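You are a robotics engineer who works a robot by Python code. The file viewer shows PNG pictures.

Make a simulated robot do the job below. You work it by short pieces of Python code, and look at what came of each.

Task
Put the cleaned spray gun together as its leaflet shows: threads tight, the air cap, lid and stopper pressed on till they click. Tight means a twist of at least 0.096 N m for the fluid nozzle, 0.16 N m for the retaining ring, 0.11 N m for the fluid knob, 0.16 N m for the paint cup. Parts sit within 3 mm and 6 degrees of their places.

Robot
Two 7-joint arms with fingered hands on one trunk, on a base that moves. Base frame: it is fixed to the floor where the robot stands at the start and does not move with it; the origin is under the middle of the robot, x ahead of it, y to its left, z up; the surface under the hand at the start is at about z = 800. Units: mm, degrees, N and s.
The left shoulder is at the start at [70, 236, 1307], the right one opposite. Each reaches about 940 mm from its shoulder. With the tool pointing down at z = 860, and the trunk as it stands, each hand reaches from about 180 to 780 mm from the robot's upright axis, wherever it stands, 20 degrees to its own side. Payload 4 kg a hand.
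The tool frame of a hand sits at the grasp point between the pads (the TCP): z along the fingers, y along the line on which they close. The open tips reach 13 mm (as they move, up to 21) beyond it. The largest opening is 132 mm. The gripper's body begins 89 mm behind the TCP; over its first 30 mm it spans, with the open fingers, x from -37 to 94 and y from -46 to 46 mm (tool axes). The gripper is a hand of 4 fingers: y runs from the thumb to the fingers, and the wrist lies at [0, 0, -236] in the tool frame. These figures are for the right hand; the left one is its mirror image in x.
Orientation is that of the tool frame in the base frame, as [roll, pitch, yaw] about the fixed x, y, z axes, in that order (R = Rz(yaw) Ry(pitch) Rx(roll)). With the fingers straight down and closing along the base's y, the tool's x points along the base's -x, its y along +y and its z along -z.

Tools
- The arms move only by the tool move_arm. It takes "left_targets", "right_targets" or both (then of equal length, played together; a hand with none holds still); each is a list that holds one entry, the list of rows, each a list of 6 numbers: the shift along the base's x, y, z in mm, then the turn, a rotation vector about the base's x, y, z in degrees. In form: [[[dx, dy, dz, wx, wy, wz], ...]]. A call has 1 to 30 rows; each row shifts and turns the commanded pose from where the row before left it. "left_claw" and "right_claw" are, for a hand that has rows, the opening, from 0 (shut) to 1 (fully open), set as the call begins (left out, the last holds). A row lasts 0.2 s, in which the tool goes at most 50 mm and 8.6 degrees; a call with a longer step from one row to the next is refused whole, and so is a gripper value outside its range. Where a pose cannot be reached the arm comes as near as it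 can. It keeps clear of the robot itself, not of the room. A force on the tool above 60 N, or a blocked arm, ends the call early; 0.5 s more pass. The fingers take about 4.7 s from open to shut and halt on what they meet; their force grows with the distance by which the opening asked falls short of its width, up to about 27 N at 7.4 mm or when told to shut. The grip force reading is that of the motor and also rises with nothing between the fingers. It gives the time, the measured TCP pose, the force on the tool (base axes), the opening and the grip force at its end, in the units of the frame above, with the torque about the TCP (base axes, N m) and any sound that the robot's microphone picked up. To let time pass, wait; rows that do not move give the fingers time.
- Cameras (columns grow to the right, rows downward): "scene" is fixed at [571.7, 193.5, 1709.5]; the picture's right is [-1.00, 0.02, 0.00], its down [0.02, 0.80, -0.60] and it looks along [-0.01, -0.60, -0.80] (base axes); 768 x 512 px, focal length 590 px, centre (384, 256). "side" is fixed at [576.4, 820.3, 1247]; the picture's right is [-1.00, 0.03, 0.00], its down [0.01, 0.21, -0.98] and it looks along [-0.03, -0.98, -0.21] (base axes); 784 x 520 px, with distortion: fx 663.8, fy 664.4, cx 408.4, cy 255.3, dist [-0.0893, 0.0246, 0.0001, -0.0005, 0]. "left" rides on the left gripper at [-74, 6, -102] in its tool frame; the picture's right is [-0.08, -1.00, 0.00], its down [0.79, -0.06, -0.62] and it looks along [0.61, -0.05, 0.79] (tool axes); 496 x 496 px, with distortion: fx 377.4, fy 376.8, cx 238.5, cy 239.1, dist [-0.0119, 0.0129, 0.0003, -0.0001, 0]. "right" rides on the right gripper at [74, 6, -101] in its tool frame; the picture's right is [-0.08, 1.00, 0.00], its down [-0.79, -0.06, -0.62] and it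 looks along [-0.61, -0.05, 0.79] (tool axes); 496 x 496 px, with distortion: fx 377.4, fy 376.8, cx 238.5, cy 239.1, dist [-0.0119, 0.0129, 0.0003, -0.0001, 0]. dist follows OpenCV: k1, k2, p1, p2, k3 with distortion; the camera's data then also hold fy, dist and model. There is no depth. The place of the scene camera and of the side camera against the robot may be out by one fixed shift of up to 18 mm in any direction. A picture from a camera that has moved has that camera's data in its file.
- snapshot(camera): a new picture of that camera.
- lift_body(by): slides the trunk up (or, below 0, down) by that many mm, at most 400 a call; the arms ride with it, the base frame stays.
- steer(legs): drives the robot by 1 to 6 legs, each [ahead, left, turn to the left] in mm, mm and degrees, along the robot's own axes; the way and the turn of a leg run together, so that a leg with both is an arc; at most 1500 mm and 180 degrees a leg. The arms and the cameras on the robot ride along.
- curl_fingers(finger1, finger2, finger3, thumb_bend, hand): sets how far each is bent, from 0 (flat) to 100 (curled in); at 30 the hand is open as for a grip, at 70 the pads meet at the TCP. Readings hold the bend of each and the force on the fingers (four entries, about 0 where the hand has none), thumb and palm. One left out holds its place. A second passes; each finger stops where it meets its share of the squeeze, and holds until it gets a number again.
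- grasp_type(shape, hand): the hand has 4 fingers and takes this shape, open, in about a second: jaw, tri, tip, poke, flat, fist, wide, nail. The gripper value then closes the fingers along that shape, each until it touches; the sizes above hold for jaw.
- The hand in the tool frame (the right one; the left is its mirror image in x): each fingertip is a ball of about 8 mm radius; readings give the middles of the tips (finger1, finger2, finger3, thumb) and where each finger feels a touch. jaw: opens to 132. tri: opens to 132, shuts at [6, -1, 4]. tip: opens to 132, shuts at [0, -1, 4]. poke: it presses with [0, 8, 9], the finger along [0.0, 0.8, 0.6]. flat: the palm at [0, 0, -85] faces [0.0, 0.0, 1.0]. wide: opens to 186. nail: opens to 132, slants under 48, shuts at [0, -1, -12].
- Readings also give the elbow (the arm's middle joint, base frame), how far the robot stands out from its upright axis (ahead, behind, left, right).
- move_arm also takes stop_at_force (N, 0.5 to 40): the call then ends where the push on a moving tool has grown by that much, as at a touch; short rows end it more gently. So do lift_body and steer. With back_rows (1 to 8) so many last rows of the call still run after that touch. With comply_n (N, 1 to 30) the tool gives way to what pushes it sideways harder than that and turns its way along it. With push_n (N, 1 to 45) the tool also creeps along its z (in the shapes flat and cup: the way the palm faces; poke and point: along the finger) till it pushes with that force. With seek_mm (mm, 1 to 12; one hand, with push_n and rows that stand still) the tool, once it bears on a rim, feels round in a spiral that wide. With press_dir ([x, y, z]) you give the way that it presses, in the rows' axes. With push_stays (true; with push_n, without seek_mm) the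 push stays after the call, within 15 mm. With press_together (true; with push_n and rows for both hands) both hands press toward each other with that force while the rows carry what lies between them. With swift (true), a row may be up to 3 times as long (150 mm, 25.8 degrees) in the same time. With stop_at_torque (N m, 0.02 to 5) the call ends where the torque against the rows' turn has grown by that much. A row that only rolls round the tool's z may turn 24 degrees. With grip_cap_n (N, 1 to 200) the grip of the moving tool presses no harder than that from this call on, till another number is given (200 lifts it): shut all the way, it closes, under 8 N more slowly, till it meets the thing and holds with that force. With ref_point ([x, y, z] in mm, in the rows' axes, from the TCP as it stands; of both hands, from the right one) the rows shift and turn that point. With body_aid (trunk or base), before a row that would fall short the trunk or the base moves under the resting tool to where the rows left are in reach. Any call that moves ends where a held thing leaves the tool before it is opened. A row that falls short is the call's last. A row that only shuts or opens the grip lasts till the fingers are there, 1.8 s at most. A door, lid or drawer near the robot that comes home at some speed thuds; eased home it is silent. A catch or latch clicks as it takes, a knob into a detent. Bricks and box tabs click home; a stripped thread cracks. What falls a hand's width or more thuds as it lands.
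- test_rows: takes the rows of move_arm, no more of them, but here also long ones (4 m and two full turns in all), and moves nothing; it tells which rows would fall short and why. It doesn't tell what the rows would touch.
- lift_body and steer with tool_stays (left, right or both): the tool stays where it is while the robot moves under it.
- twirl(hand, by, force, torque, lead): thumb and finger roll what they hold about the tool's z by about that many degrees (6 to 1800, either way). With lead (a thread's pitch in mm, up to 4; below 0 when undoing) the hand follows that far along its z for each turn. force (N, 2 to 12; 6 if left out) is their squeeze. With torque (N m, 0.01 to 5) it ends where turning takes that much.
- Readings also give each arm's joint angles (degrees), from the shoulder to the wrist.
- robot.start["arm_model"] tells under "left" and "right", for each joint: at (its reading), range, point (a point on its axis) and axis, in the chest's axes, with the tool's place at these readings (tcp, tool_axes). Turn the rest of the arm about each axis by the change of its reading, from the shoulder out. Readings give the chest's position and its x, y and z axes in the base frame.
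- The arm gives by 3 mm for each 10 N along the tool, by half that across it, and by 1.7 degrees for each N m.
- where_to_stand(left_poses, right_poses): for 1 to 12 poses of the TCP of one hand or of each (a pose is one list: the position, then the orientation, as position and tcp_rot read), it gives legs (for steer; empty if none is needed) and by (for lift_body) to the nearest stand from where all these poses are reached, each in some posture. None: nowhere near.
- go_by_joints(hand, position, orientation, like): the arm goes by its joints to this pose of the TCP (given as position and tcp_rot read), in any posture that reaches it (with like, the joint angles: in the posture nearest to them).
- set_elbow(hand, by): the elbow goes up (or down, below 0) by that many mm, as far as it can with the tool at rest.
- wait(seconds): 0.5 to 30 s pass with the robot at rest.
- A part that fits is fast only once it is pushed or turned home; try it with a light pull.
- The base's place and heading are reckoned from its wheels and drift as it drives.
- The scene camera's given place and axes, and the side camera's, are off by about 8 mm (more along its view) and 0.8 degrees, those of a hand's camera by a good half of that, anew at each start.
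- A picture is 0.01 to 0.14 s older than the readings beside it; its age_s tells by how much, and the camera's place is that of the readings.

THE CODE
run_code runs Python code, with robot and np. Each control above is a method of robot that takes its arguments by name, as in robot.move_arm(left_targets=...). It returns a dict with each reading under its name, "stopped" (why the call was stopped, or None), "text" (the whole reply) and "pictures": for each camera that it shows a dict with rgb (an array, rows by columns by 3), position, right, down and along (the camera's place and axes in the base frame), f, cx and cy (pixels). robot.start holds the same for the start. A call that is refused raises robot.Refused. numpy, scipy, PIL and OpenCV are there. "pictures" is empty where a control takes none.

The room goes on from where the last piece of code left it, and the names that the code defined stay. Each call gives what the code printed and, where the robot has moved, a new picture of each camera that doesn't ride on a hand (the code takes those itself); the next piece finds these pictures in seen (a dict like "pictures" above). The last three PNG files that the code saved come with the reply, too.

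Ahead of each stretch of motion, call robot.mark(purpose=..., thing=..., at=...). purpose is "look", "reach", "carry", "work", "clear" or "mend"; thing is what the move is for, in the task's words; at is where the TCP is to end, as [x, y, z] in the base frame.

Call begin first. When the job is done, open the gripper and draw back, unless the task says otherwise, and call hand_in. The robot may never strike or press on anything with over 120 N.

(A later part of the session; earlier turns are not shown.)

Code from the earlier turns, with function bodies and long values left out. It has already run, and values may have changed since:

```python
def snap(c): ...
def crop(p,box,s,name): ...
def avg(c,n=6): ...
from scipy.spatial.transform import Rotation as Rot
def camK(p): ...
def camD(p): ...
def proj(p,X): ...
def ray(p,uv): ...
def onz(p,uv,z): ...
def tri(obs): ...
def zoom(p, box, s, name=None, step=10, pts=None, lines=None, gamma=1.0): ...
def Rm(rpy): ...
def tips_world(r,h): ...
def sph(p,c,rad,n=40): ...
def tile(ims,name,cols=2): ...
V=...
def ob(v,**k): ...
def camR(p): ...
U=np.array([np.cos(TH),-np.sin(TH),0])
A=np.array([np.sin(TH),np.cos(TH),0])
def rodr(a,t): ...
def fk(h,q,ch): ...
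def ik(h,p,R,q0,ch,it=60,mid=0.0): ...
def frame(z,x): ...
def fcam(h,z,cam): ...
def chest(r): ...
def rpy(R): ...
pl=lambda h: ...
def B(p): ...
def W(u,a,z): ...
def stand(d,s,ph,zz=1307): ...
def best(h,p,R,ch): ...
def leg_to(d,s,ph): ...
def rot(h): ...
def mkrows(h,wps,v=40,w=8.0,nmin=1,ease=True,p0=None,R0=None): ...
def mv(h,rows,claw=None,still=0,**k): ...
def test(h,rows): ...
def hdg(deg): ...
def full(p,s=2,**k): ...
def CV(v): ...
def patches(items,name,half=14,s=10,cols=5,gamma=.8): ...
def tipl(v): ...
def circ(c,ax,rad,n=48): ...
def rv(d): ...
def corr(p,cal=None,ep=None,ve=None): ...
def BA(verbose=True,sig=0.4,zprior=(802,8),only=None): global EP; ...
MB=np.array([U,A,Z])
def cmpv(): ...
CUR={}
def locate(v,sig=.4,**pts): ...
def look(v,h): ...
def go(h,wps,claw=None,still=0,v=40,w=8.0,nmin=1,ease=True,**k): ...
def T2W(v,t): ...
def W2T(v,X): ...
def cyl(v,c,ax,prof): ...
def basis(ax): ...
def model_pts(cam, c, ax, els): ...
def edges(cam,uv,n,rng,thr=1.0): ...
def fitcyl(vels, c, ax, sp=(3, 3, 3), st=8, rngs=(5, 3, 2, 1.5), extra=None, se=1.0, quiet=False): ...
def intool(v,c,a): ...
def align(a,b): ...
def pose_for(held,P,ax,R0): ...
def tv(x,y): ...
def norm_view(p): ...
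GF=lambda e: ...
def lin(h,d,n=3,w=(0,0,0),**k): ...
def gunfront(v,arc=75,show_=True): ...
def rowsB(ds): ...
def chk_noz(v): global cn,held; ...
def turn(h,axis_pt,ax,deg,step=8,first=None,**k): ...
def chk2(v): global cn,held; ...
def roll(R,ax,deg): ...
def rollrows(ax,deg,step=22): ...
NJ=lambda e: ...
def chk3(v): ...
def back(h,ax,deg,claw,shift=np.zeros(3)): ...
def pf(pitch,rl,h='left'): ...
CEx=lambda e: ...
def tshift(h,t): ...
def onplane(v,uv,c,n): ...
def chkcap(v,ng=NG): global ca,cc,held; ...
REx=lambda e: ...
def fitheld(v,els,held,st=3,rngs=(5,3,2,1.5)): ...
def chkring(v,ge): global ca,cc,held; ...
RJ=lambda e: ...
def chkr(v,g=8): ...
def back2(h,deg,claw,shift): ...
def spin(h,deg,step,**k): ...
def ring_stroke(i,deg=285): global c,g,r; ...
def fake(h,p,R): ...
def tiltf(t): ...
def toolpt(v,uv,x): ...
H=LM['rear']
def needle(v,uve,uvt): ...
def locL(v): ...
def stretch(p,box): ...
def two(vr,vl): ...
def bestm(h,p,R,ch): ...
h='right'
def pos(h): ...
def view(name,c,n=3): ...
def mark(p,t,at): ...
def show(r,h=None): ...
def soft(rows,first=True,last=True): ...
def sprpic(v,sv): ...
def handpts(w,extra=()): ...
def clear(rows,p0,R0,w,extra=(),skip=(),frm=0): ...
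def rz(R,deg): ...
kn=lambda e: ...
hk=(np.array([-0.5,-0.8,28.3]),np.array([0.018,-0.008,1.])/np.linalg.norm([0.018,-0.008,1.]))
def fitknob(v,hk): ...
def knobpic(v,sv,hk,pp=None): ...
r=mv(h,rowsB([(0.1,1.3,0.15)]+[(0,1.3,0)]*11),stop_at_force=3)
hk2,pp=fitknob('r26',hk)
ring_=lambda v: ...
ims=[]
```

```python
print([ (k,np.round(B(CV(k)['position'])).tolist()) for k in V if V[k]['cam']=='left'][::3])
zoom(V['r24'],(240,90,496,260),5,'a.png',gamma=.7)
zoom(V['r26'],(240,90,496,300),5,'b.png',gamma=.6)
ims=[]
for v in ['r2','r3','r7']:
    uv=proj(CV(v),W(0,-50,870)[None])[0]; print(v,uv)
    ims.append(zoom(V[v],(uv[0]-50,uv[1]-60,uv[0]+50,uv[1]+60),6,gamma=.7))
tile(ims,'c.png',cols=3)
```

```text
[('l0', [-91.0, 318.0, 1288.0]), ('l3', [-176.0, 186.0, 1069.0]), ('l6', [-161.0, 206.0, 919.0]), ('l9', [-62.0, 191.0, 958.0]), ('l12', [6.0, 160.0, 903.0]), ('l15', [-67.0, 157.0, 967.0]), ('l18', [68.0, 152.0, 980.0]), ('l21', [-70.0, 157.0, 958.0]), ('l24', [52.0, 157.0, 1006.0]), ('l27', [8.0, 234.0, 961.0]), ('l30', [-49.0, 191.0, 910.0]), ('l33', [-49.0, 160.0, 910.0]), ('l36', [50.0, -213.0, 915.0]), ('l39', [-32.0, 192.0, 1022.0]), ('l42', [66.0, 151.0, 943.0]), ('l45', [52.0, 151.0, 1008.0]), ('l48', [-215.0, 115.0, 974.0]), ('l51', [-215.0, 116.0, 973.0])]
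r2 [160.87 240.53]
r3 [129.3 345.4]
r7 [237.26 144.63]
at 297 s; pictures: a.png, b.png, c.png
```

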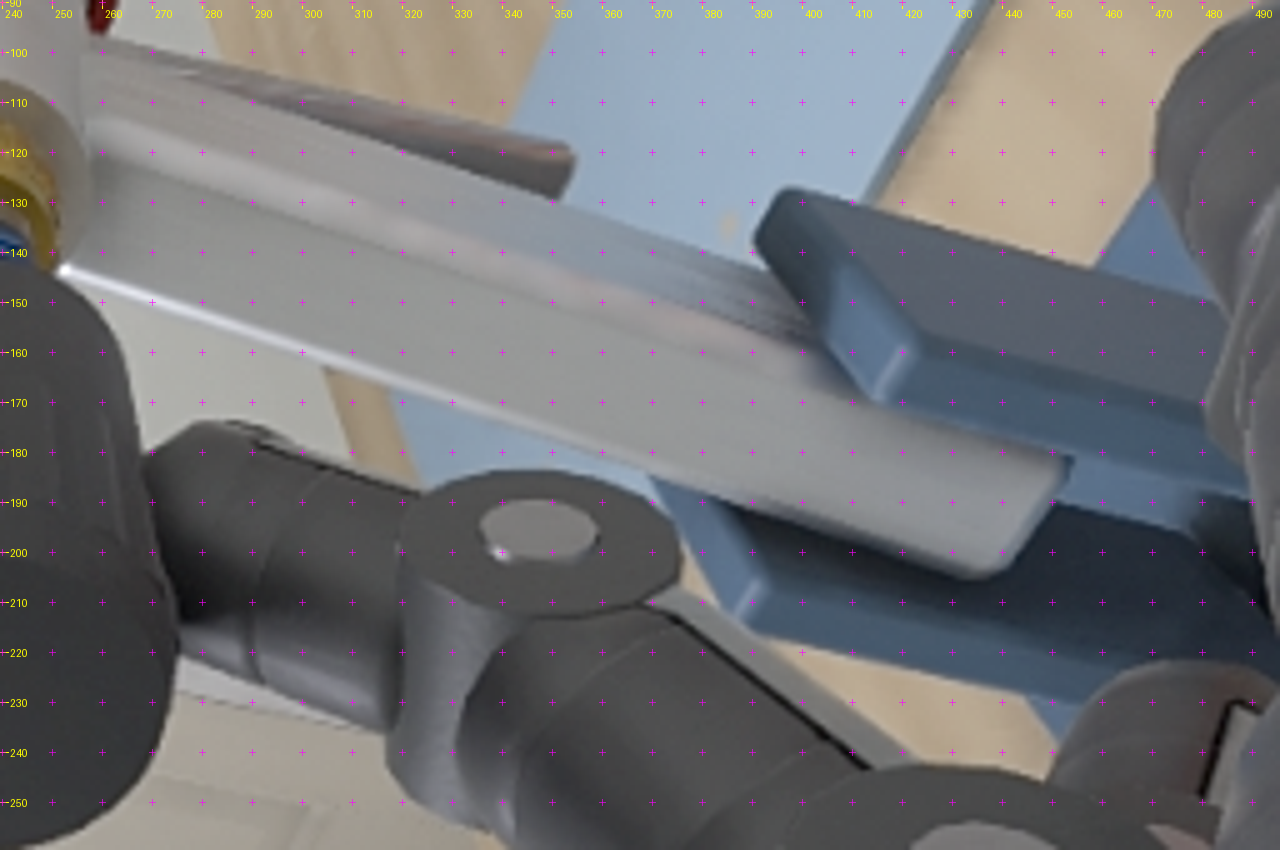

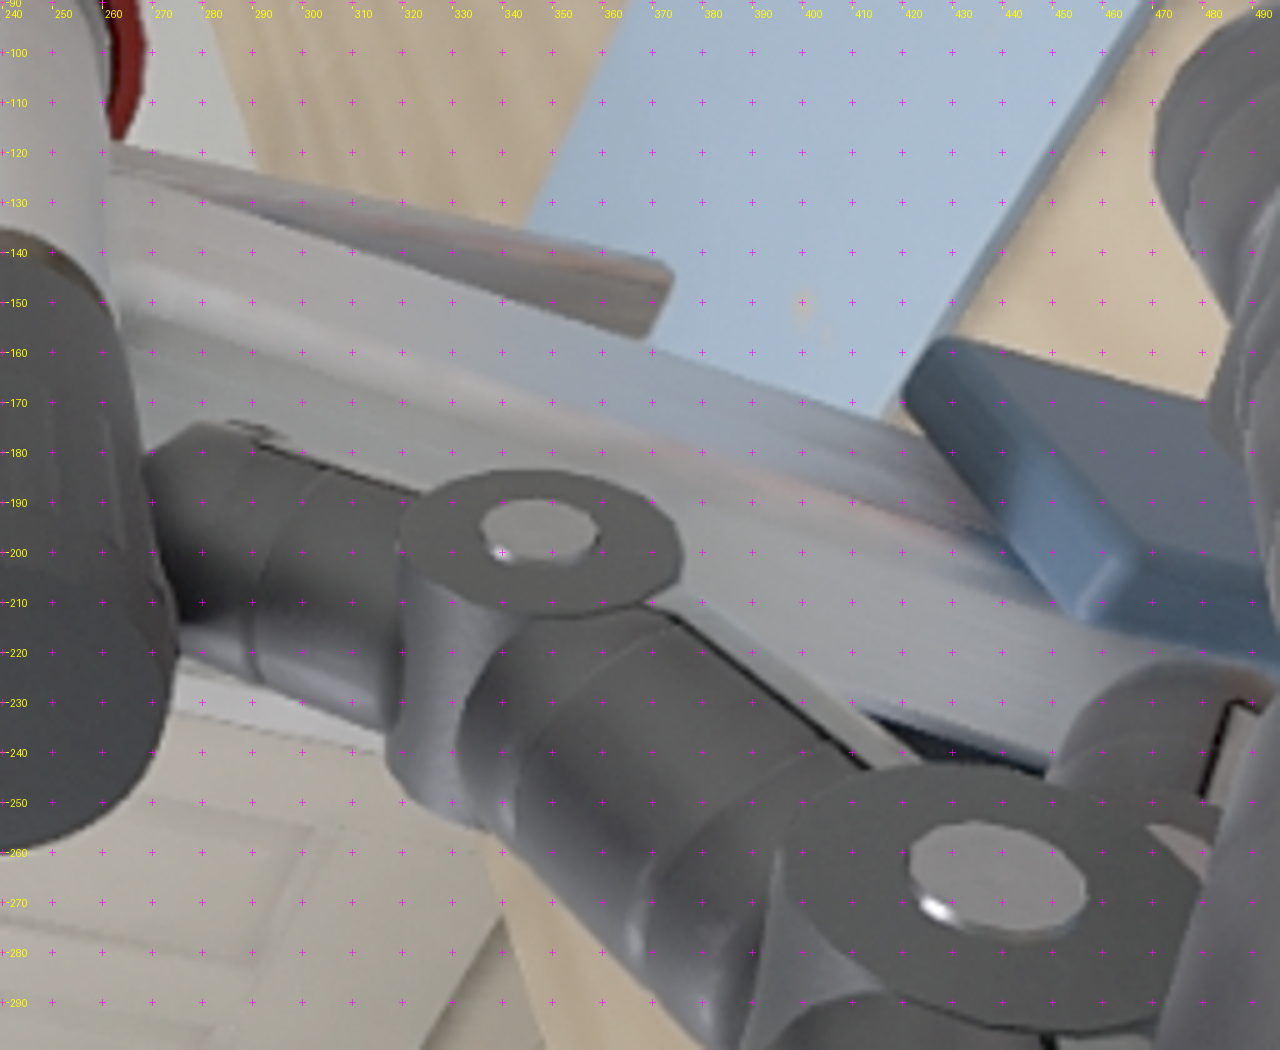

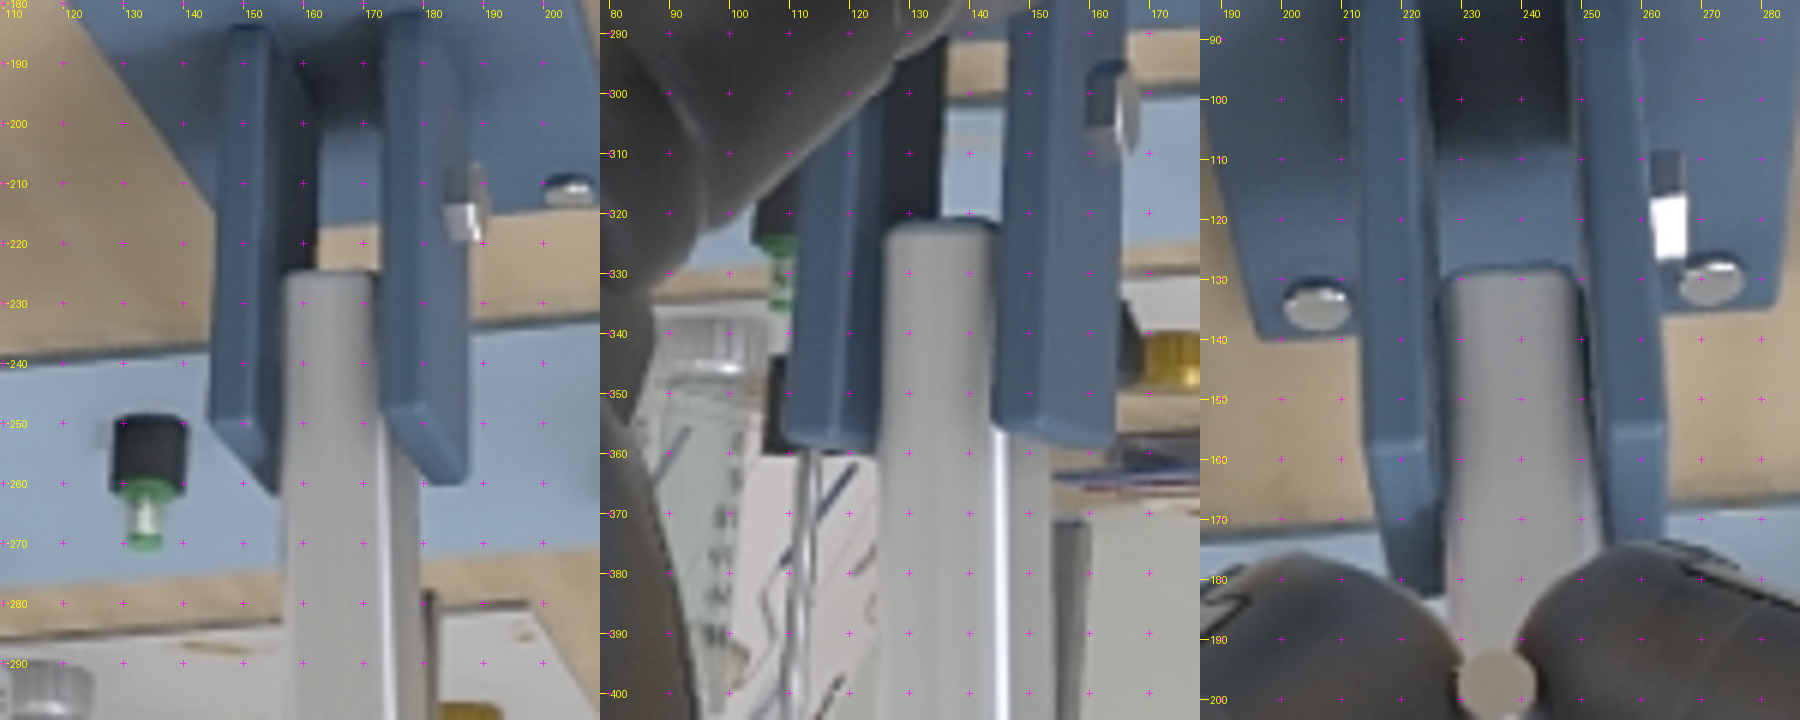

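```python
def T3(**o):
    out=tri([(CV(k),v) for k,v in o.items()]); X=out[0] if isinstance(out,tuple) else out
    print(B(X), {k:(proj(CV(k),X[None])[0]-np.array(v)).round(1).tolist() for k,v in o.items()}); return X
T3(r24=(418.5,164),r26=(460,206.5),r2=(147.5,250),r3=(113.5,356),r7=(219,157.5))
T3(r24=(388.5,210),r2=(176.3,247.5),r3=(148.5,354.5),r7=(258.7,155))
T3(r24=(444.5,193),r2=(165,225.5),r3=(135.5,322.5),r7=(238,129))
for uv in [(300,148),(340,161),(380,174),(400,180)]: print(B(onplane('r24',uv,H,U)))
c=CV('r26')
for t in r['right_fingertips']: print(t,B(T2W('r26',np.array(t))))
```

```text
[ 12.06 -48.48 877.42] {'r24': [0.6, -1.0], 'r26': [0.0, -0.1], 'r2': [0.4, -0.2], 'r3': [-0.2, 0.8], 'r7': [0.4, -0.6]}
[-14.04 -48.31 877.47] {'r24': [1.3, -0.8], 'r2': [0.3, 0.3], 'r3': [-0.3, 0.6], 'r7': [0.8, -0.5]}
[ -1.3  -42.46 852.04] {'r24': [0.1, -0.5], 'r2': [-0.2, 0.1], 'r3': [0.0, 0.1], 'r7': [0.5, -0.4]}
[ -0.56 -34.3  927.62]
[ -0.56 -37.78 907.77]
[ -0.56 -41.28 887.71]
[ -0.56 -42.46 877.37]
[22.2, 78.8, 4.3] [ 46.29 -57.74 892.49]
[0.4, 15.4, 4.7] [  4.38 -57.22 944.82]
[-23.0, 83.8, 2.1] [  5.46 -60.73 872.57]
[-0.2, -18.6, 2.9] [ -7.63 -58.78 976.64]
at 297 s; pictures: none, as the robot has not moved
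```

```python
mark('work','fluid knob',pos(h)+4*A)
CUR.pop(h,None)
off=np.array([-0.6,-0.55,0])
def refp(): 
    d=rot(h)@off; return [float(x) for x in d-A*(d@A)]
rows=[[0,0,0]+list(A*8.5) for i in range(6)]
rows=[list(-2*A)+list(A*3)]+rows
rows[-1][:3]=list(1.0*A)
r=mv(h,rows,ref_point=refp())
if not r['stopped'] and max(r['right_finger forces'][0],r['right_finger forces'][2])<.5:
    n=int((163-r['right_joint angles'][6])/8.5); print(n)
    r=mv(h,[[0,0,0]+list(A*8.5) for i in range(min(n,30))],ref_point=refp(),push_n=3,press_dir=[float(x) for x in A],stop_at_torque=0.11)
c=look('r27',h); view('sc28','scene')
hk2,pp=fitknob('r27',hk2)
knobpic('r27','sc28',hk2)
```

```text
t 299.1 stopped: None
  * right_touch : [None, [-0.1, 10.0, 4.1], None, [0.0, -11.8, 2.5]]
  * right joints allow a turn about the tool's z of : [250.0, -120.0]
  right B [ -1.59 -61.5  959.  ] rot [-90.0, 34.0, -10.6] F(uaz) [-3.52 -1.25  2.3 ] T(uaz) [ 0.03 -0.04  0.02] w 19.2 ff 12.7 [0.1, 11.1, 0.0, 0.0, 11.5, 0.0] q [45.0, 78.5, -110.1, 87.5, 53.0, 63.4, -68.9]
27
t 304.9 stopped: None
  * right_touch : [None, [-0.7, 10.9, 5.2], None, [-0.1, -12.2, 2.5]]
  * right joints allow a turn about the tool's z of : [30.0, -330.0]
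  right B [  0.14 -59.5  959.8 ] rot [96.4, -83.7, 161.2] F(uaz) [-1.93 -3.47  0.5 ] T(uaz) [-0.    0.01 -0.03] w 20.0 ff 12.8 [0.1, 11.5, 0.1, 0.0, 13.2, 0.1] q [12.5, 81.4, -69.6, 92.3, 33.1, 63.9, 148.1]
r27 tcp [ -0.04 -59.65 960.63] x [-0.108, 0.014, 0.994] z [0.009, 1.0, -0.013]
fit c [ -0.2  -71.36 958.98] ax [0.017, -0.996, -0.086] extra [] sd [0.21 0.8  0.91 0.47 1.04] med 0.37 n 33
  in tool [ 2.16 -0.86 27.11] tilt x,y deg [ 5.8 -0.9]
mouth [ -0.87 -32.51 962.34] axis [-0.017, 0.996, 0.086]
at 305 s; pictures: scene, side, a.png, c.png
```

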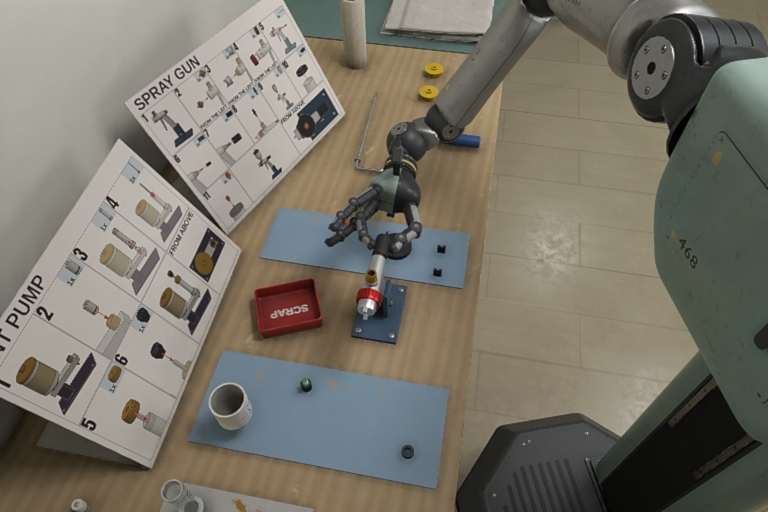

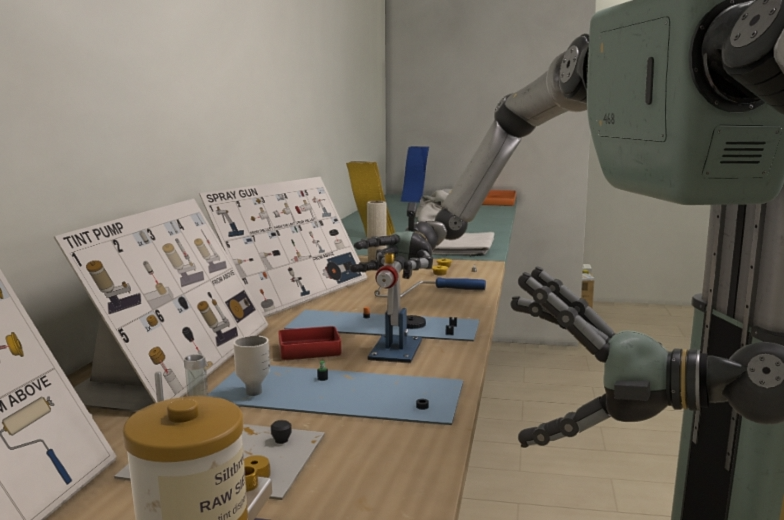

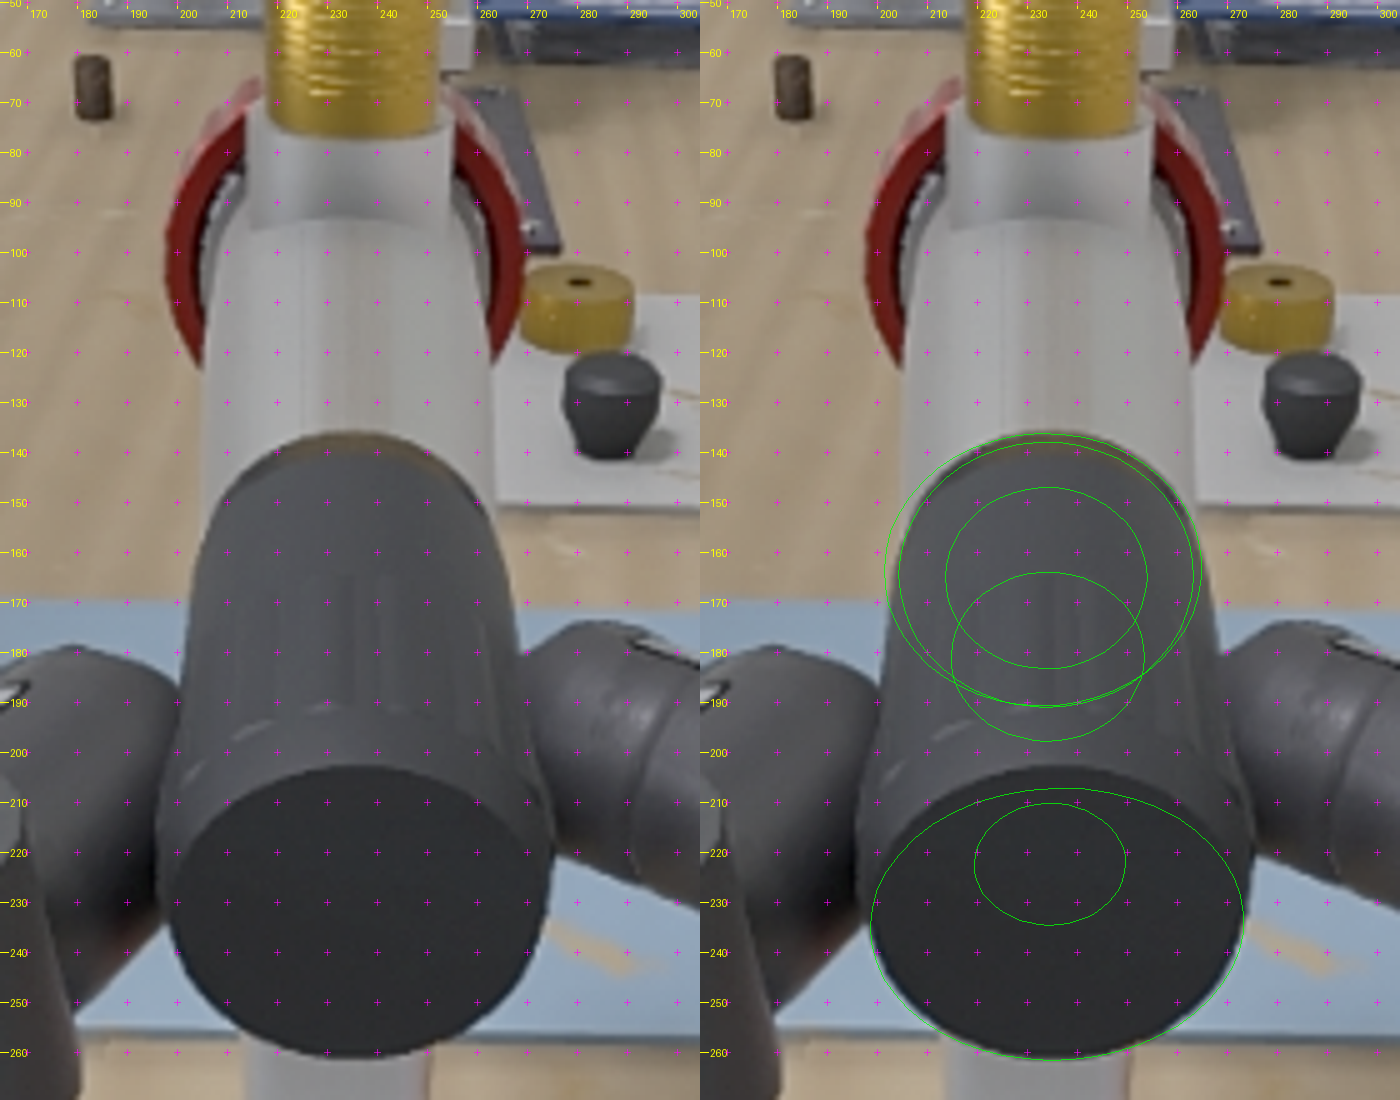

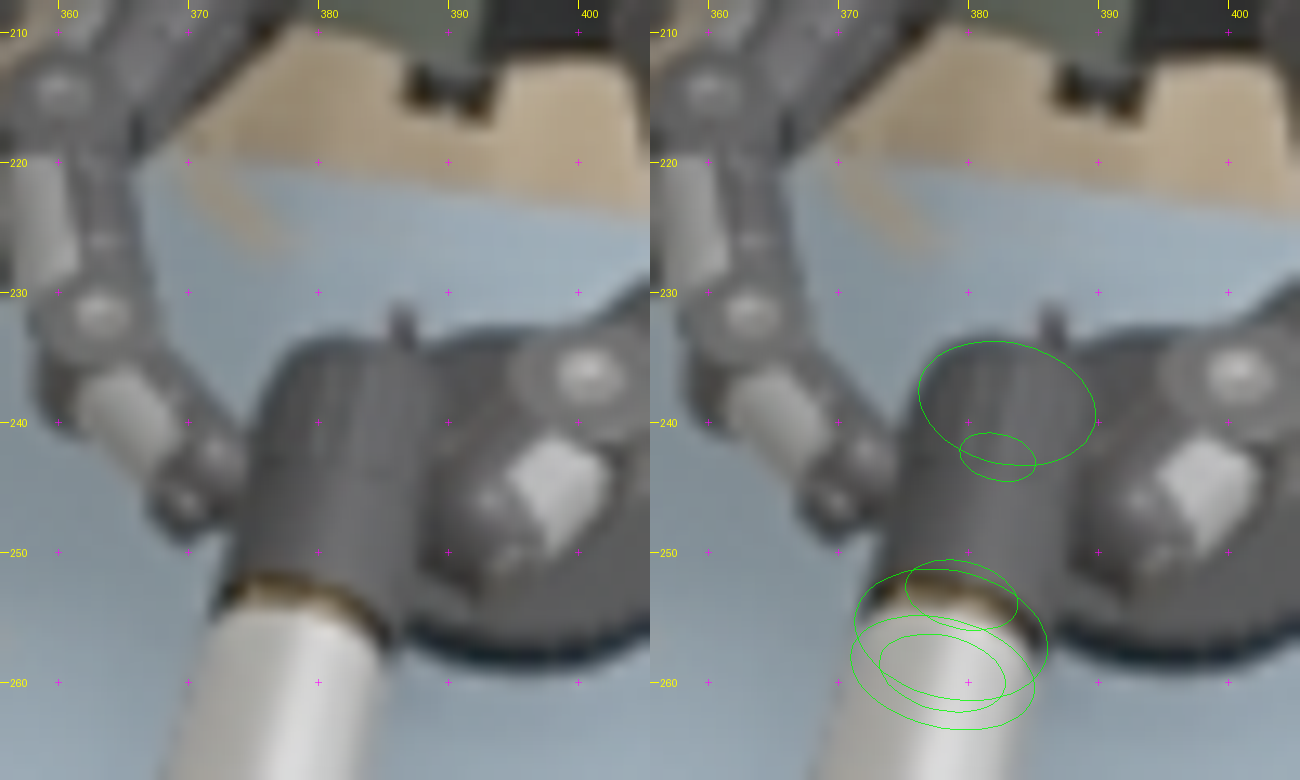

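```python
def gap(v,u0=229,u1=239,v0=118,v1=162):
    g=V[v]['rgb'][v0:v1,u0:u1].astype(float).mean(1); 
    print(v,[(v0+i,int(g[i].mean()),int(g[i,0]-g[i,2])) for i in range(len(g)) if abs(g[min(i+1,len(g)-1)]-g[max(i-1,0)]).max()>5])
gap('r26');gap('r27')
Rt=CV('r27')['Rt']; wv=Rot.from_matrix(align(Rt[:,2],A)).as_rotvec(degrees=True)
CUR.pop(h,None)
rows=[[0]*6,list(np.array([-0.7,-8.8,0])@MB)+list(wv)]+rollrows(A,-290)
r=mv(h,rows,claw=33/132,still=1)
c=look('r28',h)
kface=[('c',0,11.25,0,360),('s',-38,-29,11.93,1),('s',-38,-29,11.93,-1)]
def fitface(v,a_top):
    a_,b_,_,pp=fitcyl({v:kface},W(-.6,a_top,959.9),-A,sp=(2,2,2),st=.01,rngs=(5,3,2,1)); t,_=intool(v,a_,A); return a_,t,pp[v]
a_,t,pp=fitface('r28',-72)
gap('r28')
zoom(V['r28'],(165,90,305,270),5,'a.png',pts=pp,gamma=.7)
```

```text
r26 [(134, 129, 5), (135, 55, 8), (136, 50, 10), (139, 50, 9), (140, 45, 5), (141, 40, 1)]
r27 [(135, 122, 10), (136, 82, 15), (137, 50, 20), (139, 50, 17), (140, 49, 10), (141, 49, 1)]
t 309.6 stopped: None
  * right joints allow a turn about the tool's z of : [360.0, -50.0]
  right B [  0.72 -67.15 960.1 ] rot [-90.2, -26.3, -11.8] F(uaz) [ 0.42 -0.53  0.4 ] T(uaz) [-0.06  0.03 -0.05] w 35.1 ff 0.1 [0.0, 0.0, 0.1, 0.0, 0.1, 0.0] q [44.3, 79.4, -109.9, 88.0, 53.7, 62.6, -129.1]
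r28 tcp [  0.53 -67.44 960.43] x [0.896, 0.0, 0.443] z [0.001, 1.0, -0.002]
fit c [ -1.7  -70.34 959.54] ax [-0.0, -1.0, 0.0] extra [] sd [0.16 0.24 0.07 0.01 0.01] med 0.2 n 50
  in tool [-2.4  -0.19 -2.9 ] tilt x,y deg [ 0.02 -0.15]
r28 [(130, 135, 4), (131, 91, 5), (132, 46, 8), (135, 48, 5), (136, 45, 1)]
at 310 s; pictures: scene, side, a.png
```

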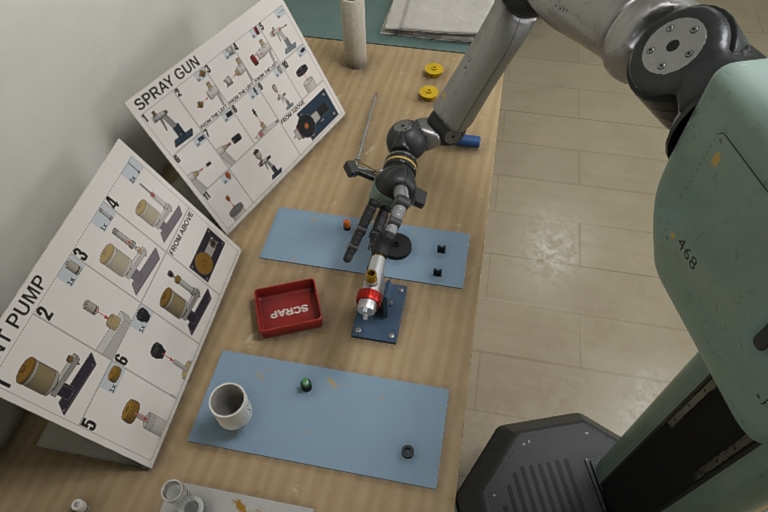

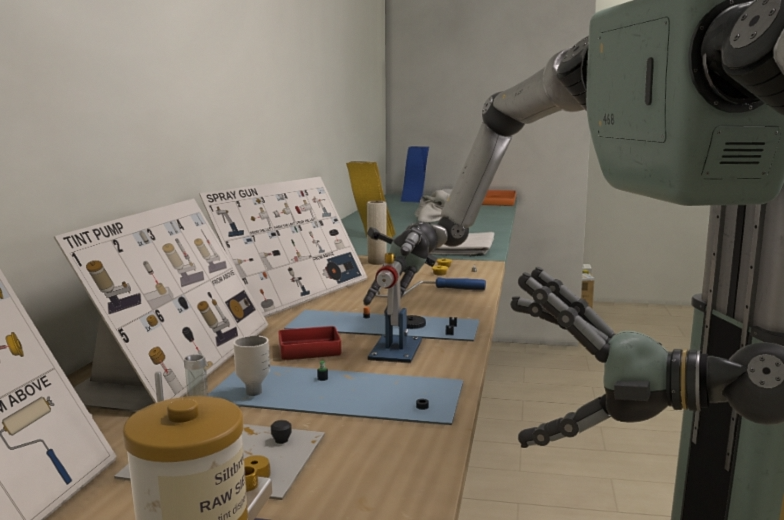

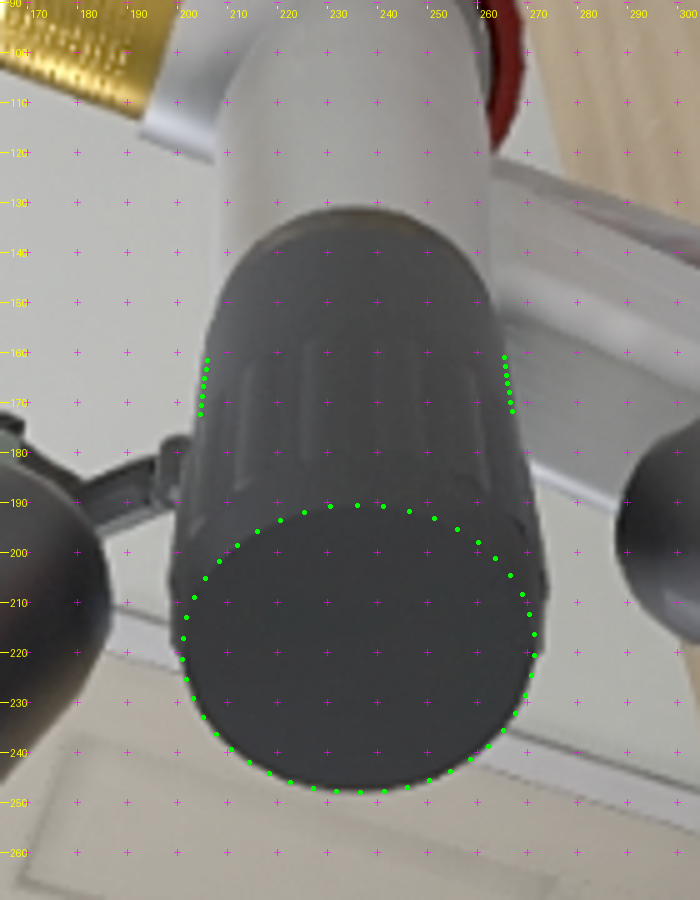

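```python
for v,zz in (('r21',31.3),('r22',-10.6),('r24',-10.7),('r25',-10.7)):
    Rt=CV(v)['Rt']
    for x0 in (-1,):
        a_,b_,e_,pp=fitcyl({v:[('c',0,11.4,0,360)]},T2W(v,np.array([x0,-.5,zz])),-Rt[:,2],sp=(3,3,3),st=.01,rngs=(5,3,2,1),quiet=True); print(v,W2T(v,a_))
for v,zz in (('r27',-11.7),('r28',-4)):
    Rt=CV(v)['Rt']
    a_,b_,e_,pp=fitcyl({v:[('c',0,11.4,0,360)]},T2W(v,np.array([-1.5,-.5,zz])),-A,sp=(3,3,3),st=.01,rngs=(5,3,2,1),quiet=True); print(v,W2T(v,a_),B(a_))
```

```text
r21 [-2.23 -0.08 34.93]
r22 [-1.87 -1.14 -7.4 ]
r24 [-2.4  -0.41 -8.84]
r25 [-2.37 -0.38 -8.89]
r27 [-2.69 -0.38 -9.3 ] [ -0.21 -68.99 958.03]
r28 [-3.54 -0.3  -1.27] [ -2.78 -68.71 959.14]
at 310 s; pictures: none, as the robot has not moved
```

```python
CUR.pop(h,None)
r=mv(h,rowsB([(-1.1,-0.6,-0.5)]),claw=0,still=3,grip_cap_n=10)
r=spin(h,300,10,stop_at_torque=0.10)
c=look('r29',h); gap('r29')
a_,t,pp=fitface('r29',-71)
zoom(V['r29'],(165,90,305,270),5,'a.png',pts=pp,gamma=.7)
```

```text
t 310.9 stopped: None
  * right_mean force : [-0.1, -0.14, 0.36]
  * right_touch : [None, [1.6, 11.5, 4.1], None, [0.5, -12.8, 3.4]]
  * right joints allow a turn about the tool's z of : [360.0, -50.0]
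  right B [ -1.65 -67.03 959.2 ] rot [-90.2, -26.0, -11.9] F(uaz) [-0.4   0.94 -0.2 ] T(uaz) [ 0.03  0.03 -0.01] w 22.0 ff 10.0 [0.1, 5.2, 0.1, 0.0, 4.9, 0.1] q [44.1, 79.5, -109.9, 88.0, 53.8, 62.7, -129.1]
   meanF(uaz) [-0.07 -0.16  0.36]
t 317.3 stopped: None
  * right_touch : [None, [2.3, 11.3, 4.7], None, [-0.7, -11.0, 3.0]]
  * right joints allow a turn about the tool's z of : [10.0, -350.0]
  right B [ -1.3  -66.76 959.7 ] rot [-92.3, -86.2, -9.3] F(uaz) [1.23 2.4  3.6 ] T(uaz) [ 0.03 -0.04 -0.07] w 19.3 ff 10.4 [0.0, 7.7, 0.0, 0.1, 7.3, 0.0] q [6.9, 80.9, -63.3, 90.8, 32.6, 66.5, 158.2]
r29 tcp [ -1.21 -67.25 960.31] x [0.065, 0.003, 0.998] z [-0.005, 1.0, -0.003]
r29 [(127, 130, 9), (128, 134, 10), (129, 91, 12), (130, 59, 14), (131, 57, 12), (132, 57, 7), (133, 54, 1)]
fit c [ -0.97 -69.33 958.56] ax [0.0, -1.0, -0.0] extra [] sd [0.04 0.24 0.16 0.01 0.01] med 0.2 n 52
  in tool [-1.74  0.34 -2.07] tilt x,y deg [0.19 0.27]
at 317 s; pictures: scene, side, a.png
```

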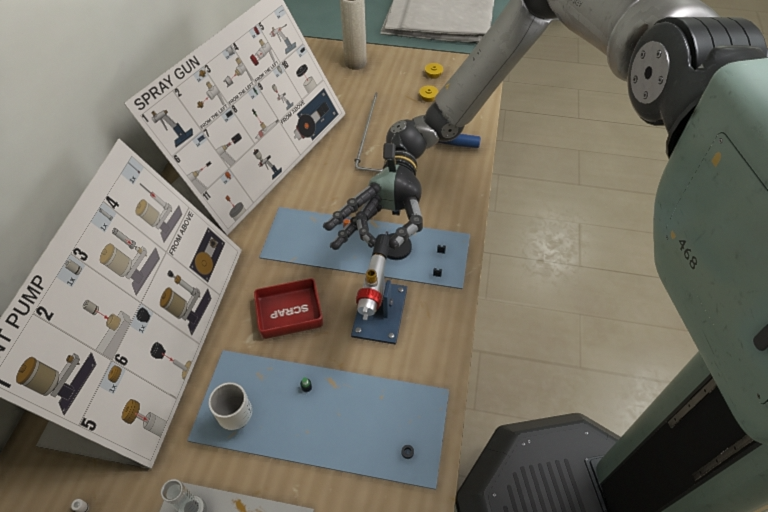

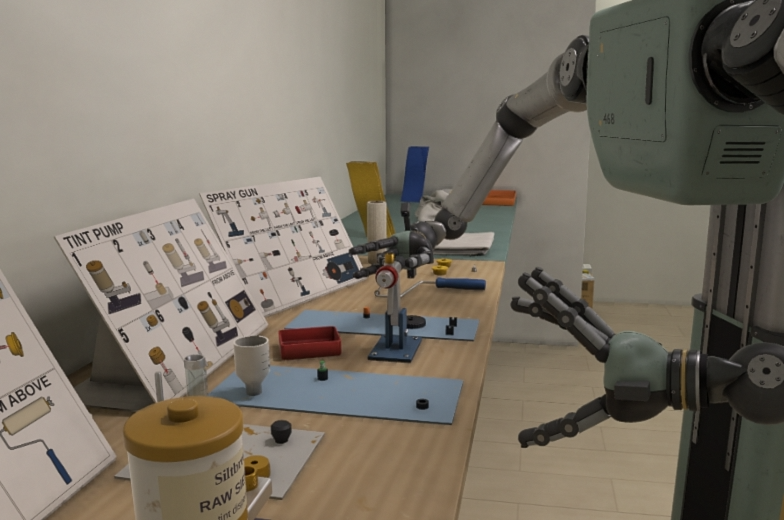

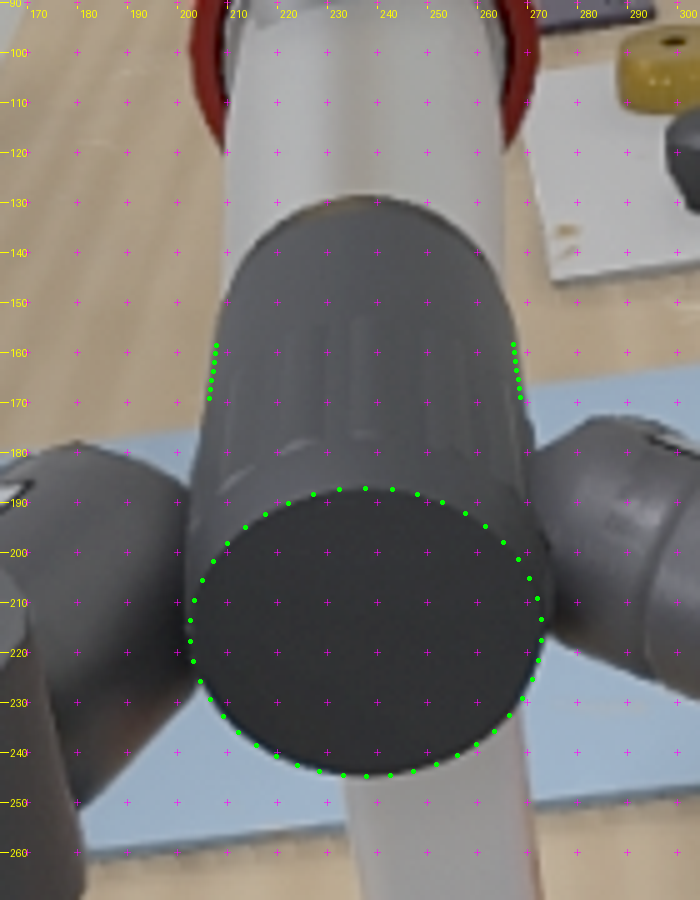

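```python
r=back2(h,300,30/132,np.array([0.2,0.3,0.2])@MB)
r=mv(h,[[0]*6],claw=0,still=3,grip_cap_n=10)
r=spin(h,300,10,stop_at_torque=0.10)
c=look('r30',h); gap('r30')
a_,t,pp=fitface('r30',-70)
zoom(V['r30'],(165,90,305,270),5,'a.png',pts=pp,gamma=.7)
```

```text
t 322.4 stopped: None
  * right joints allow a turn about the tool's z of : [320.0, -50.0]
  right B [ -1.41 -65.76 959.4 ] rot [-90.3, -26.3, -11.6] F(uaz) [-0.21 -0.45 -0.9 ] T(uaz) [-0.    0.05 -0.01] w 29.5 ff 0.1 [0.0, 0.0, 0.1, 0.1, 0.0, 0.1] q [38.5, 80.2, -102.4, 88.8, 49.5, 63.4, -132.0]
t 324.5 stopped: None
  * right_mean force : [0.42, 0.72, 0.21]
  * right_touch : [None, [-0.8, 10.8, 4.7], None, [1.2, -11.9, 3.3]]
  * right joints allow a turn about the tool's z of : [320.0, -50.0]
  right B [ -1.33 -65.64 959.4 ] rot [-90.4, -26.1, -11.7] F(uaz) [ 0.58  1.14 -0.3 ] T(uaz) [-0.04 -0.03 -0.03] w 18.7 ff 10.3 [0.0, 9.1, 0.1, 0.0, 8.4, 0.0] q [38.5, 80.2, -102.4, 88.8, 49.4, 63.4, -131.9]
   meanF(uaz) [0.26 0.79 0.21]
t 330.9 stopped: None
  * right_touch : [None, [-0.9, 11.2, 4.2], None, [0.6, -12.6, 1.2]]
  * right joints allow a turn about the tool's z of : [20.0, -350.0]
  right B [ -0.31 -66.65 958.9 ] rot [-98.7, -85.7, -3.2] F(uaz) [ 0.18  3.51 -0.6 ] T(uaz) [-0.04  0.   -0.05] w 18.0 ff 9.9 [0.1, 9.3, 0.0, 0.0, 9.1, 0.0] q [8.8, 81.2, -65.6, 91.2, 32.9, 65.7, 158.7]
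r30 tcp [ -0.71 -66.85 959.03] x [0.074, 0.012, 0.997] z [0.001, 1.0, -0.012]
r30 [(126, 127, 10), (127, 133, 8), (128, 76, 4), (129, 50, 0), (130, 53, -1)]
fit c [ -0.98 -69.09 957.9 ] ax [0.0, -1.0, -0.0] extra [] sd [0.05 0.24 0.17 0.01 0.01] med 0.2 n 50
  in tool [-1.17 -0.19 -2.22] tilt x,y deg [ 0.69 -0.08]
at 331 s; pictures: scene, side, a.png
```

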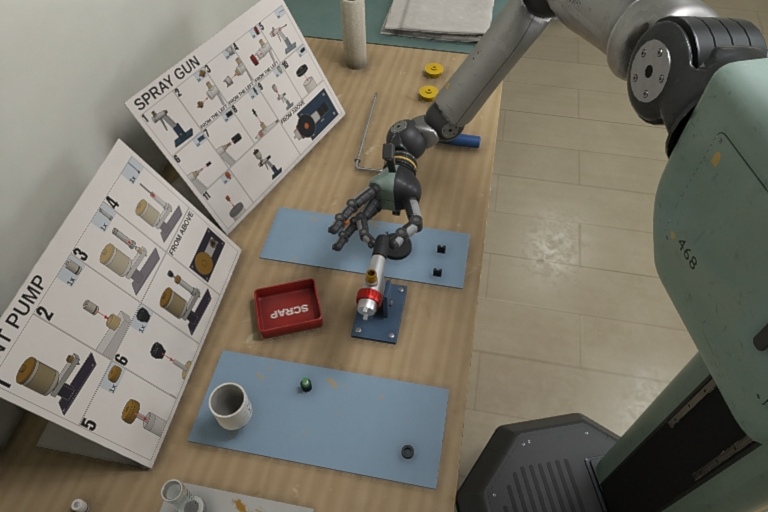

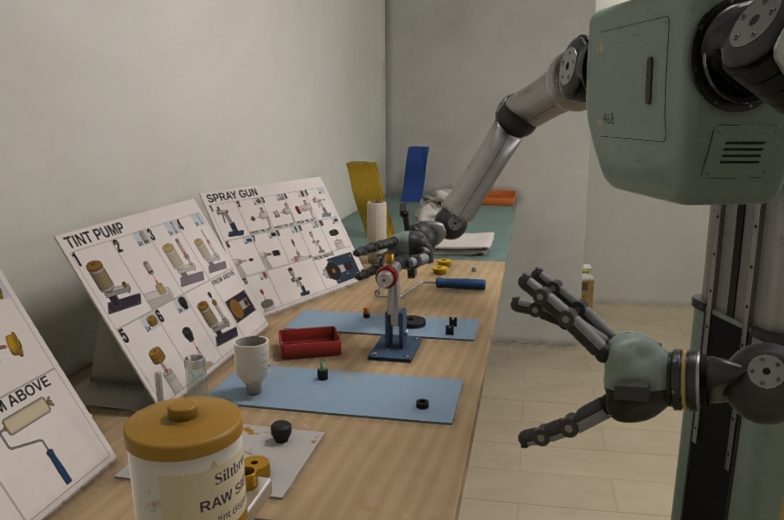

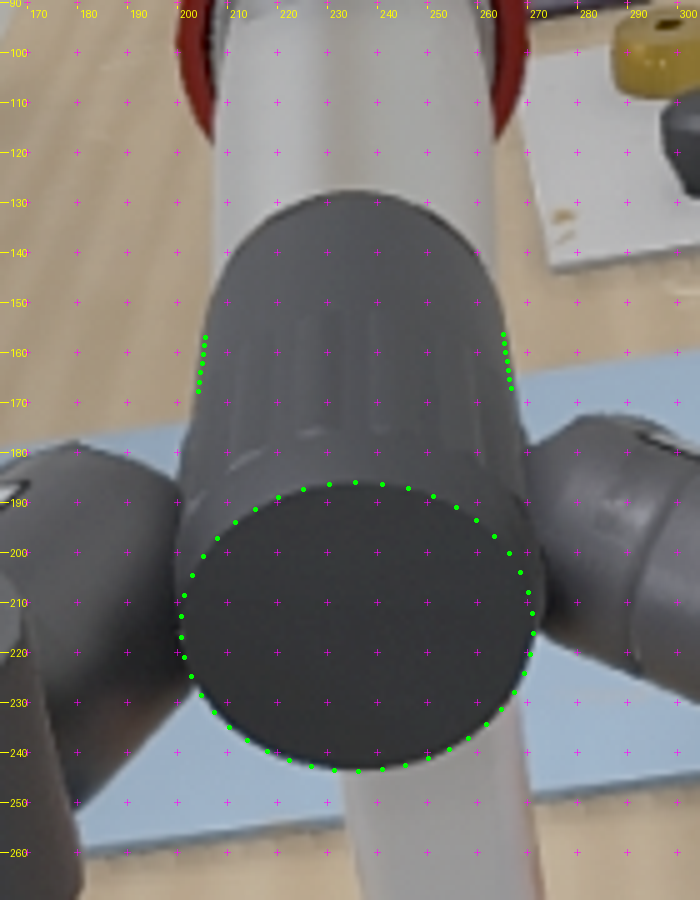

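```python
r=back2(h,300,30/132,np.array([0,0.4,0.2])@MB)
r=mv(h,[[0]*6],claw=0,still=3,grip_cap_n=11)
print(r['right_fingertips'])
Rb=rot(h)
r=spin(h,285,9.5,stop_at_torque=0.10)
def rolled(Rb,ax): 
    x0=Rb[:,0];x1=rot(h)[:,0]; return np.degrees(np.arctan2(np.cross(x0,x1)@ax,x0@x1))%360
print('rolled',rolled(Rb,A))
c=look('r31',h); gap('r31')
a_,t,pp=fitface('r31',-69)
zoom(V['r31'],(165,90,305,270),5,'a.png',pts=pp,gamma=.7)
```

```text
t 335.6 stopped: None
  * right joints allow a turn about the tool's z of : [320.0, -50.0]
  right B [  0.61 -65.64 959.2 ] rot [-90.5, -26.4, -11.8] F(uaz) [ 0.75 -0.15  0.  ] T(uaz) [0. 0. 0.] w 30.7 ff 0.0 [0.0, 0.0, 0.0, 0.0, 0.0, 0.0] q [37.5, 80.4, -101.1, 89.2, 48.5, 63.3, -132.7]
t 337.7 stopped: None
  * right_mean force : [-0.06, 0.4, -0.09]
  * right_touch : [None, [-0.2, 12.0, 5.3], None, [0.6, -12.3, 3.2]]
  * right joints allow a turn about the tool's z of : [320.0, -50.0]
  right B [  0.47 -65.46 959.1 ] rot [-90.6, -26.2, -11.7] F(uaz) [-0.16  0.78  0.4 ] T(uaz) [-0.06  0.02  0.  ] w 18.9 ff 11.6 [0.0, 10.7, 0.0, 0.0, 10.4, 0.0] q [37.5, 80.5, -101.1, 89.3, 48.3, 63.3, -132.6]
   meanF(uaz) [-0.14  0.38 -0.09]
[[22.1, 84.6, 2.3], [-0.6, 17.0, 5.3], [-22.4, 84.5, 1.4], [-0.2, -19.9, 3.3]]
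t 344.1 stopped: None
  * right_touch : [None, [1.6, 11.6, 6.0], None, [-0.3, -11.9, 3.7]]
  * right joints allow a turn about the tool's z of : [30.0, -330.0]
  right B [  0.04 -65.86 958.5 ] rot [93.6, -79.0, 164.6] F(uaz) [ 2.33  2.53 -0.1 ] T(uaz) [-0.   -0.04 -0.07] w 17.0 ff 10.4 [0.1, 10.3, 0.0, 0.0, 8.8, 0.1] q [5.4, 81.2, -61.5, 91.6, 30.9, 65.7, 142.2]
rolled 285.2222062507271
r31 tcp [ -0.11 -66.85 959.27] x [-0.19, 0.013, 0.982] z [0.001, 1.0, -0.013]
r31 [(127, 137, 2), (128, 75, 0), (129, 37, -2), (130, 52, -3)]
fit c [  0.24 -68.86 958.53] ax [0.0, -1.0, -0.0] extra [] sd [0.04 0.23 0.16 0.01 0.01] med 0.2 n 55
  in tool [-0.82  0.2  -2.  ] tilt x,y deg [0.73 0.09]
at 344 s; pictures: scene, side, a.png
```

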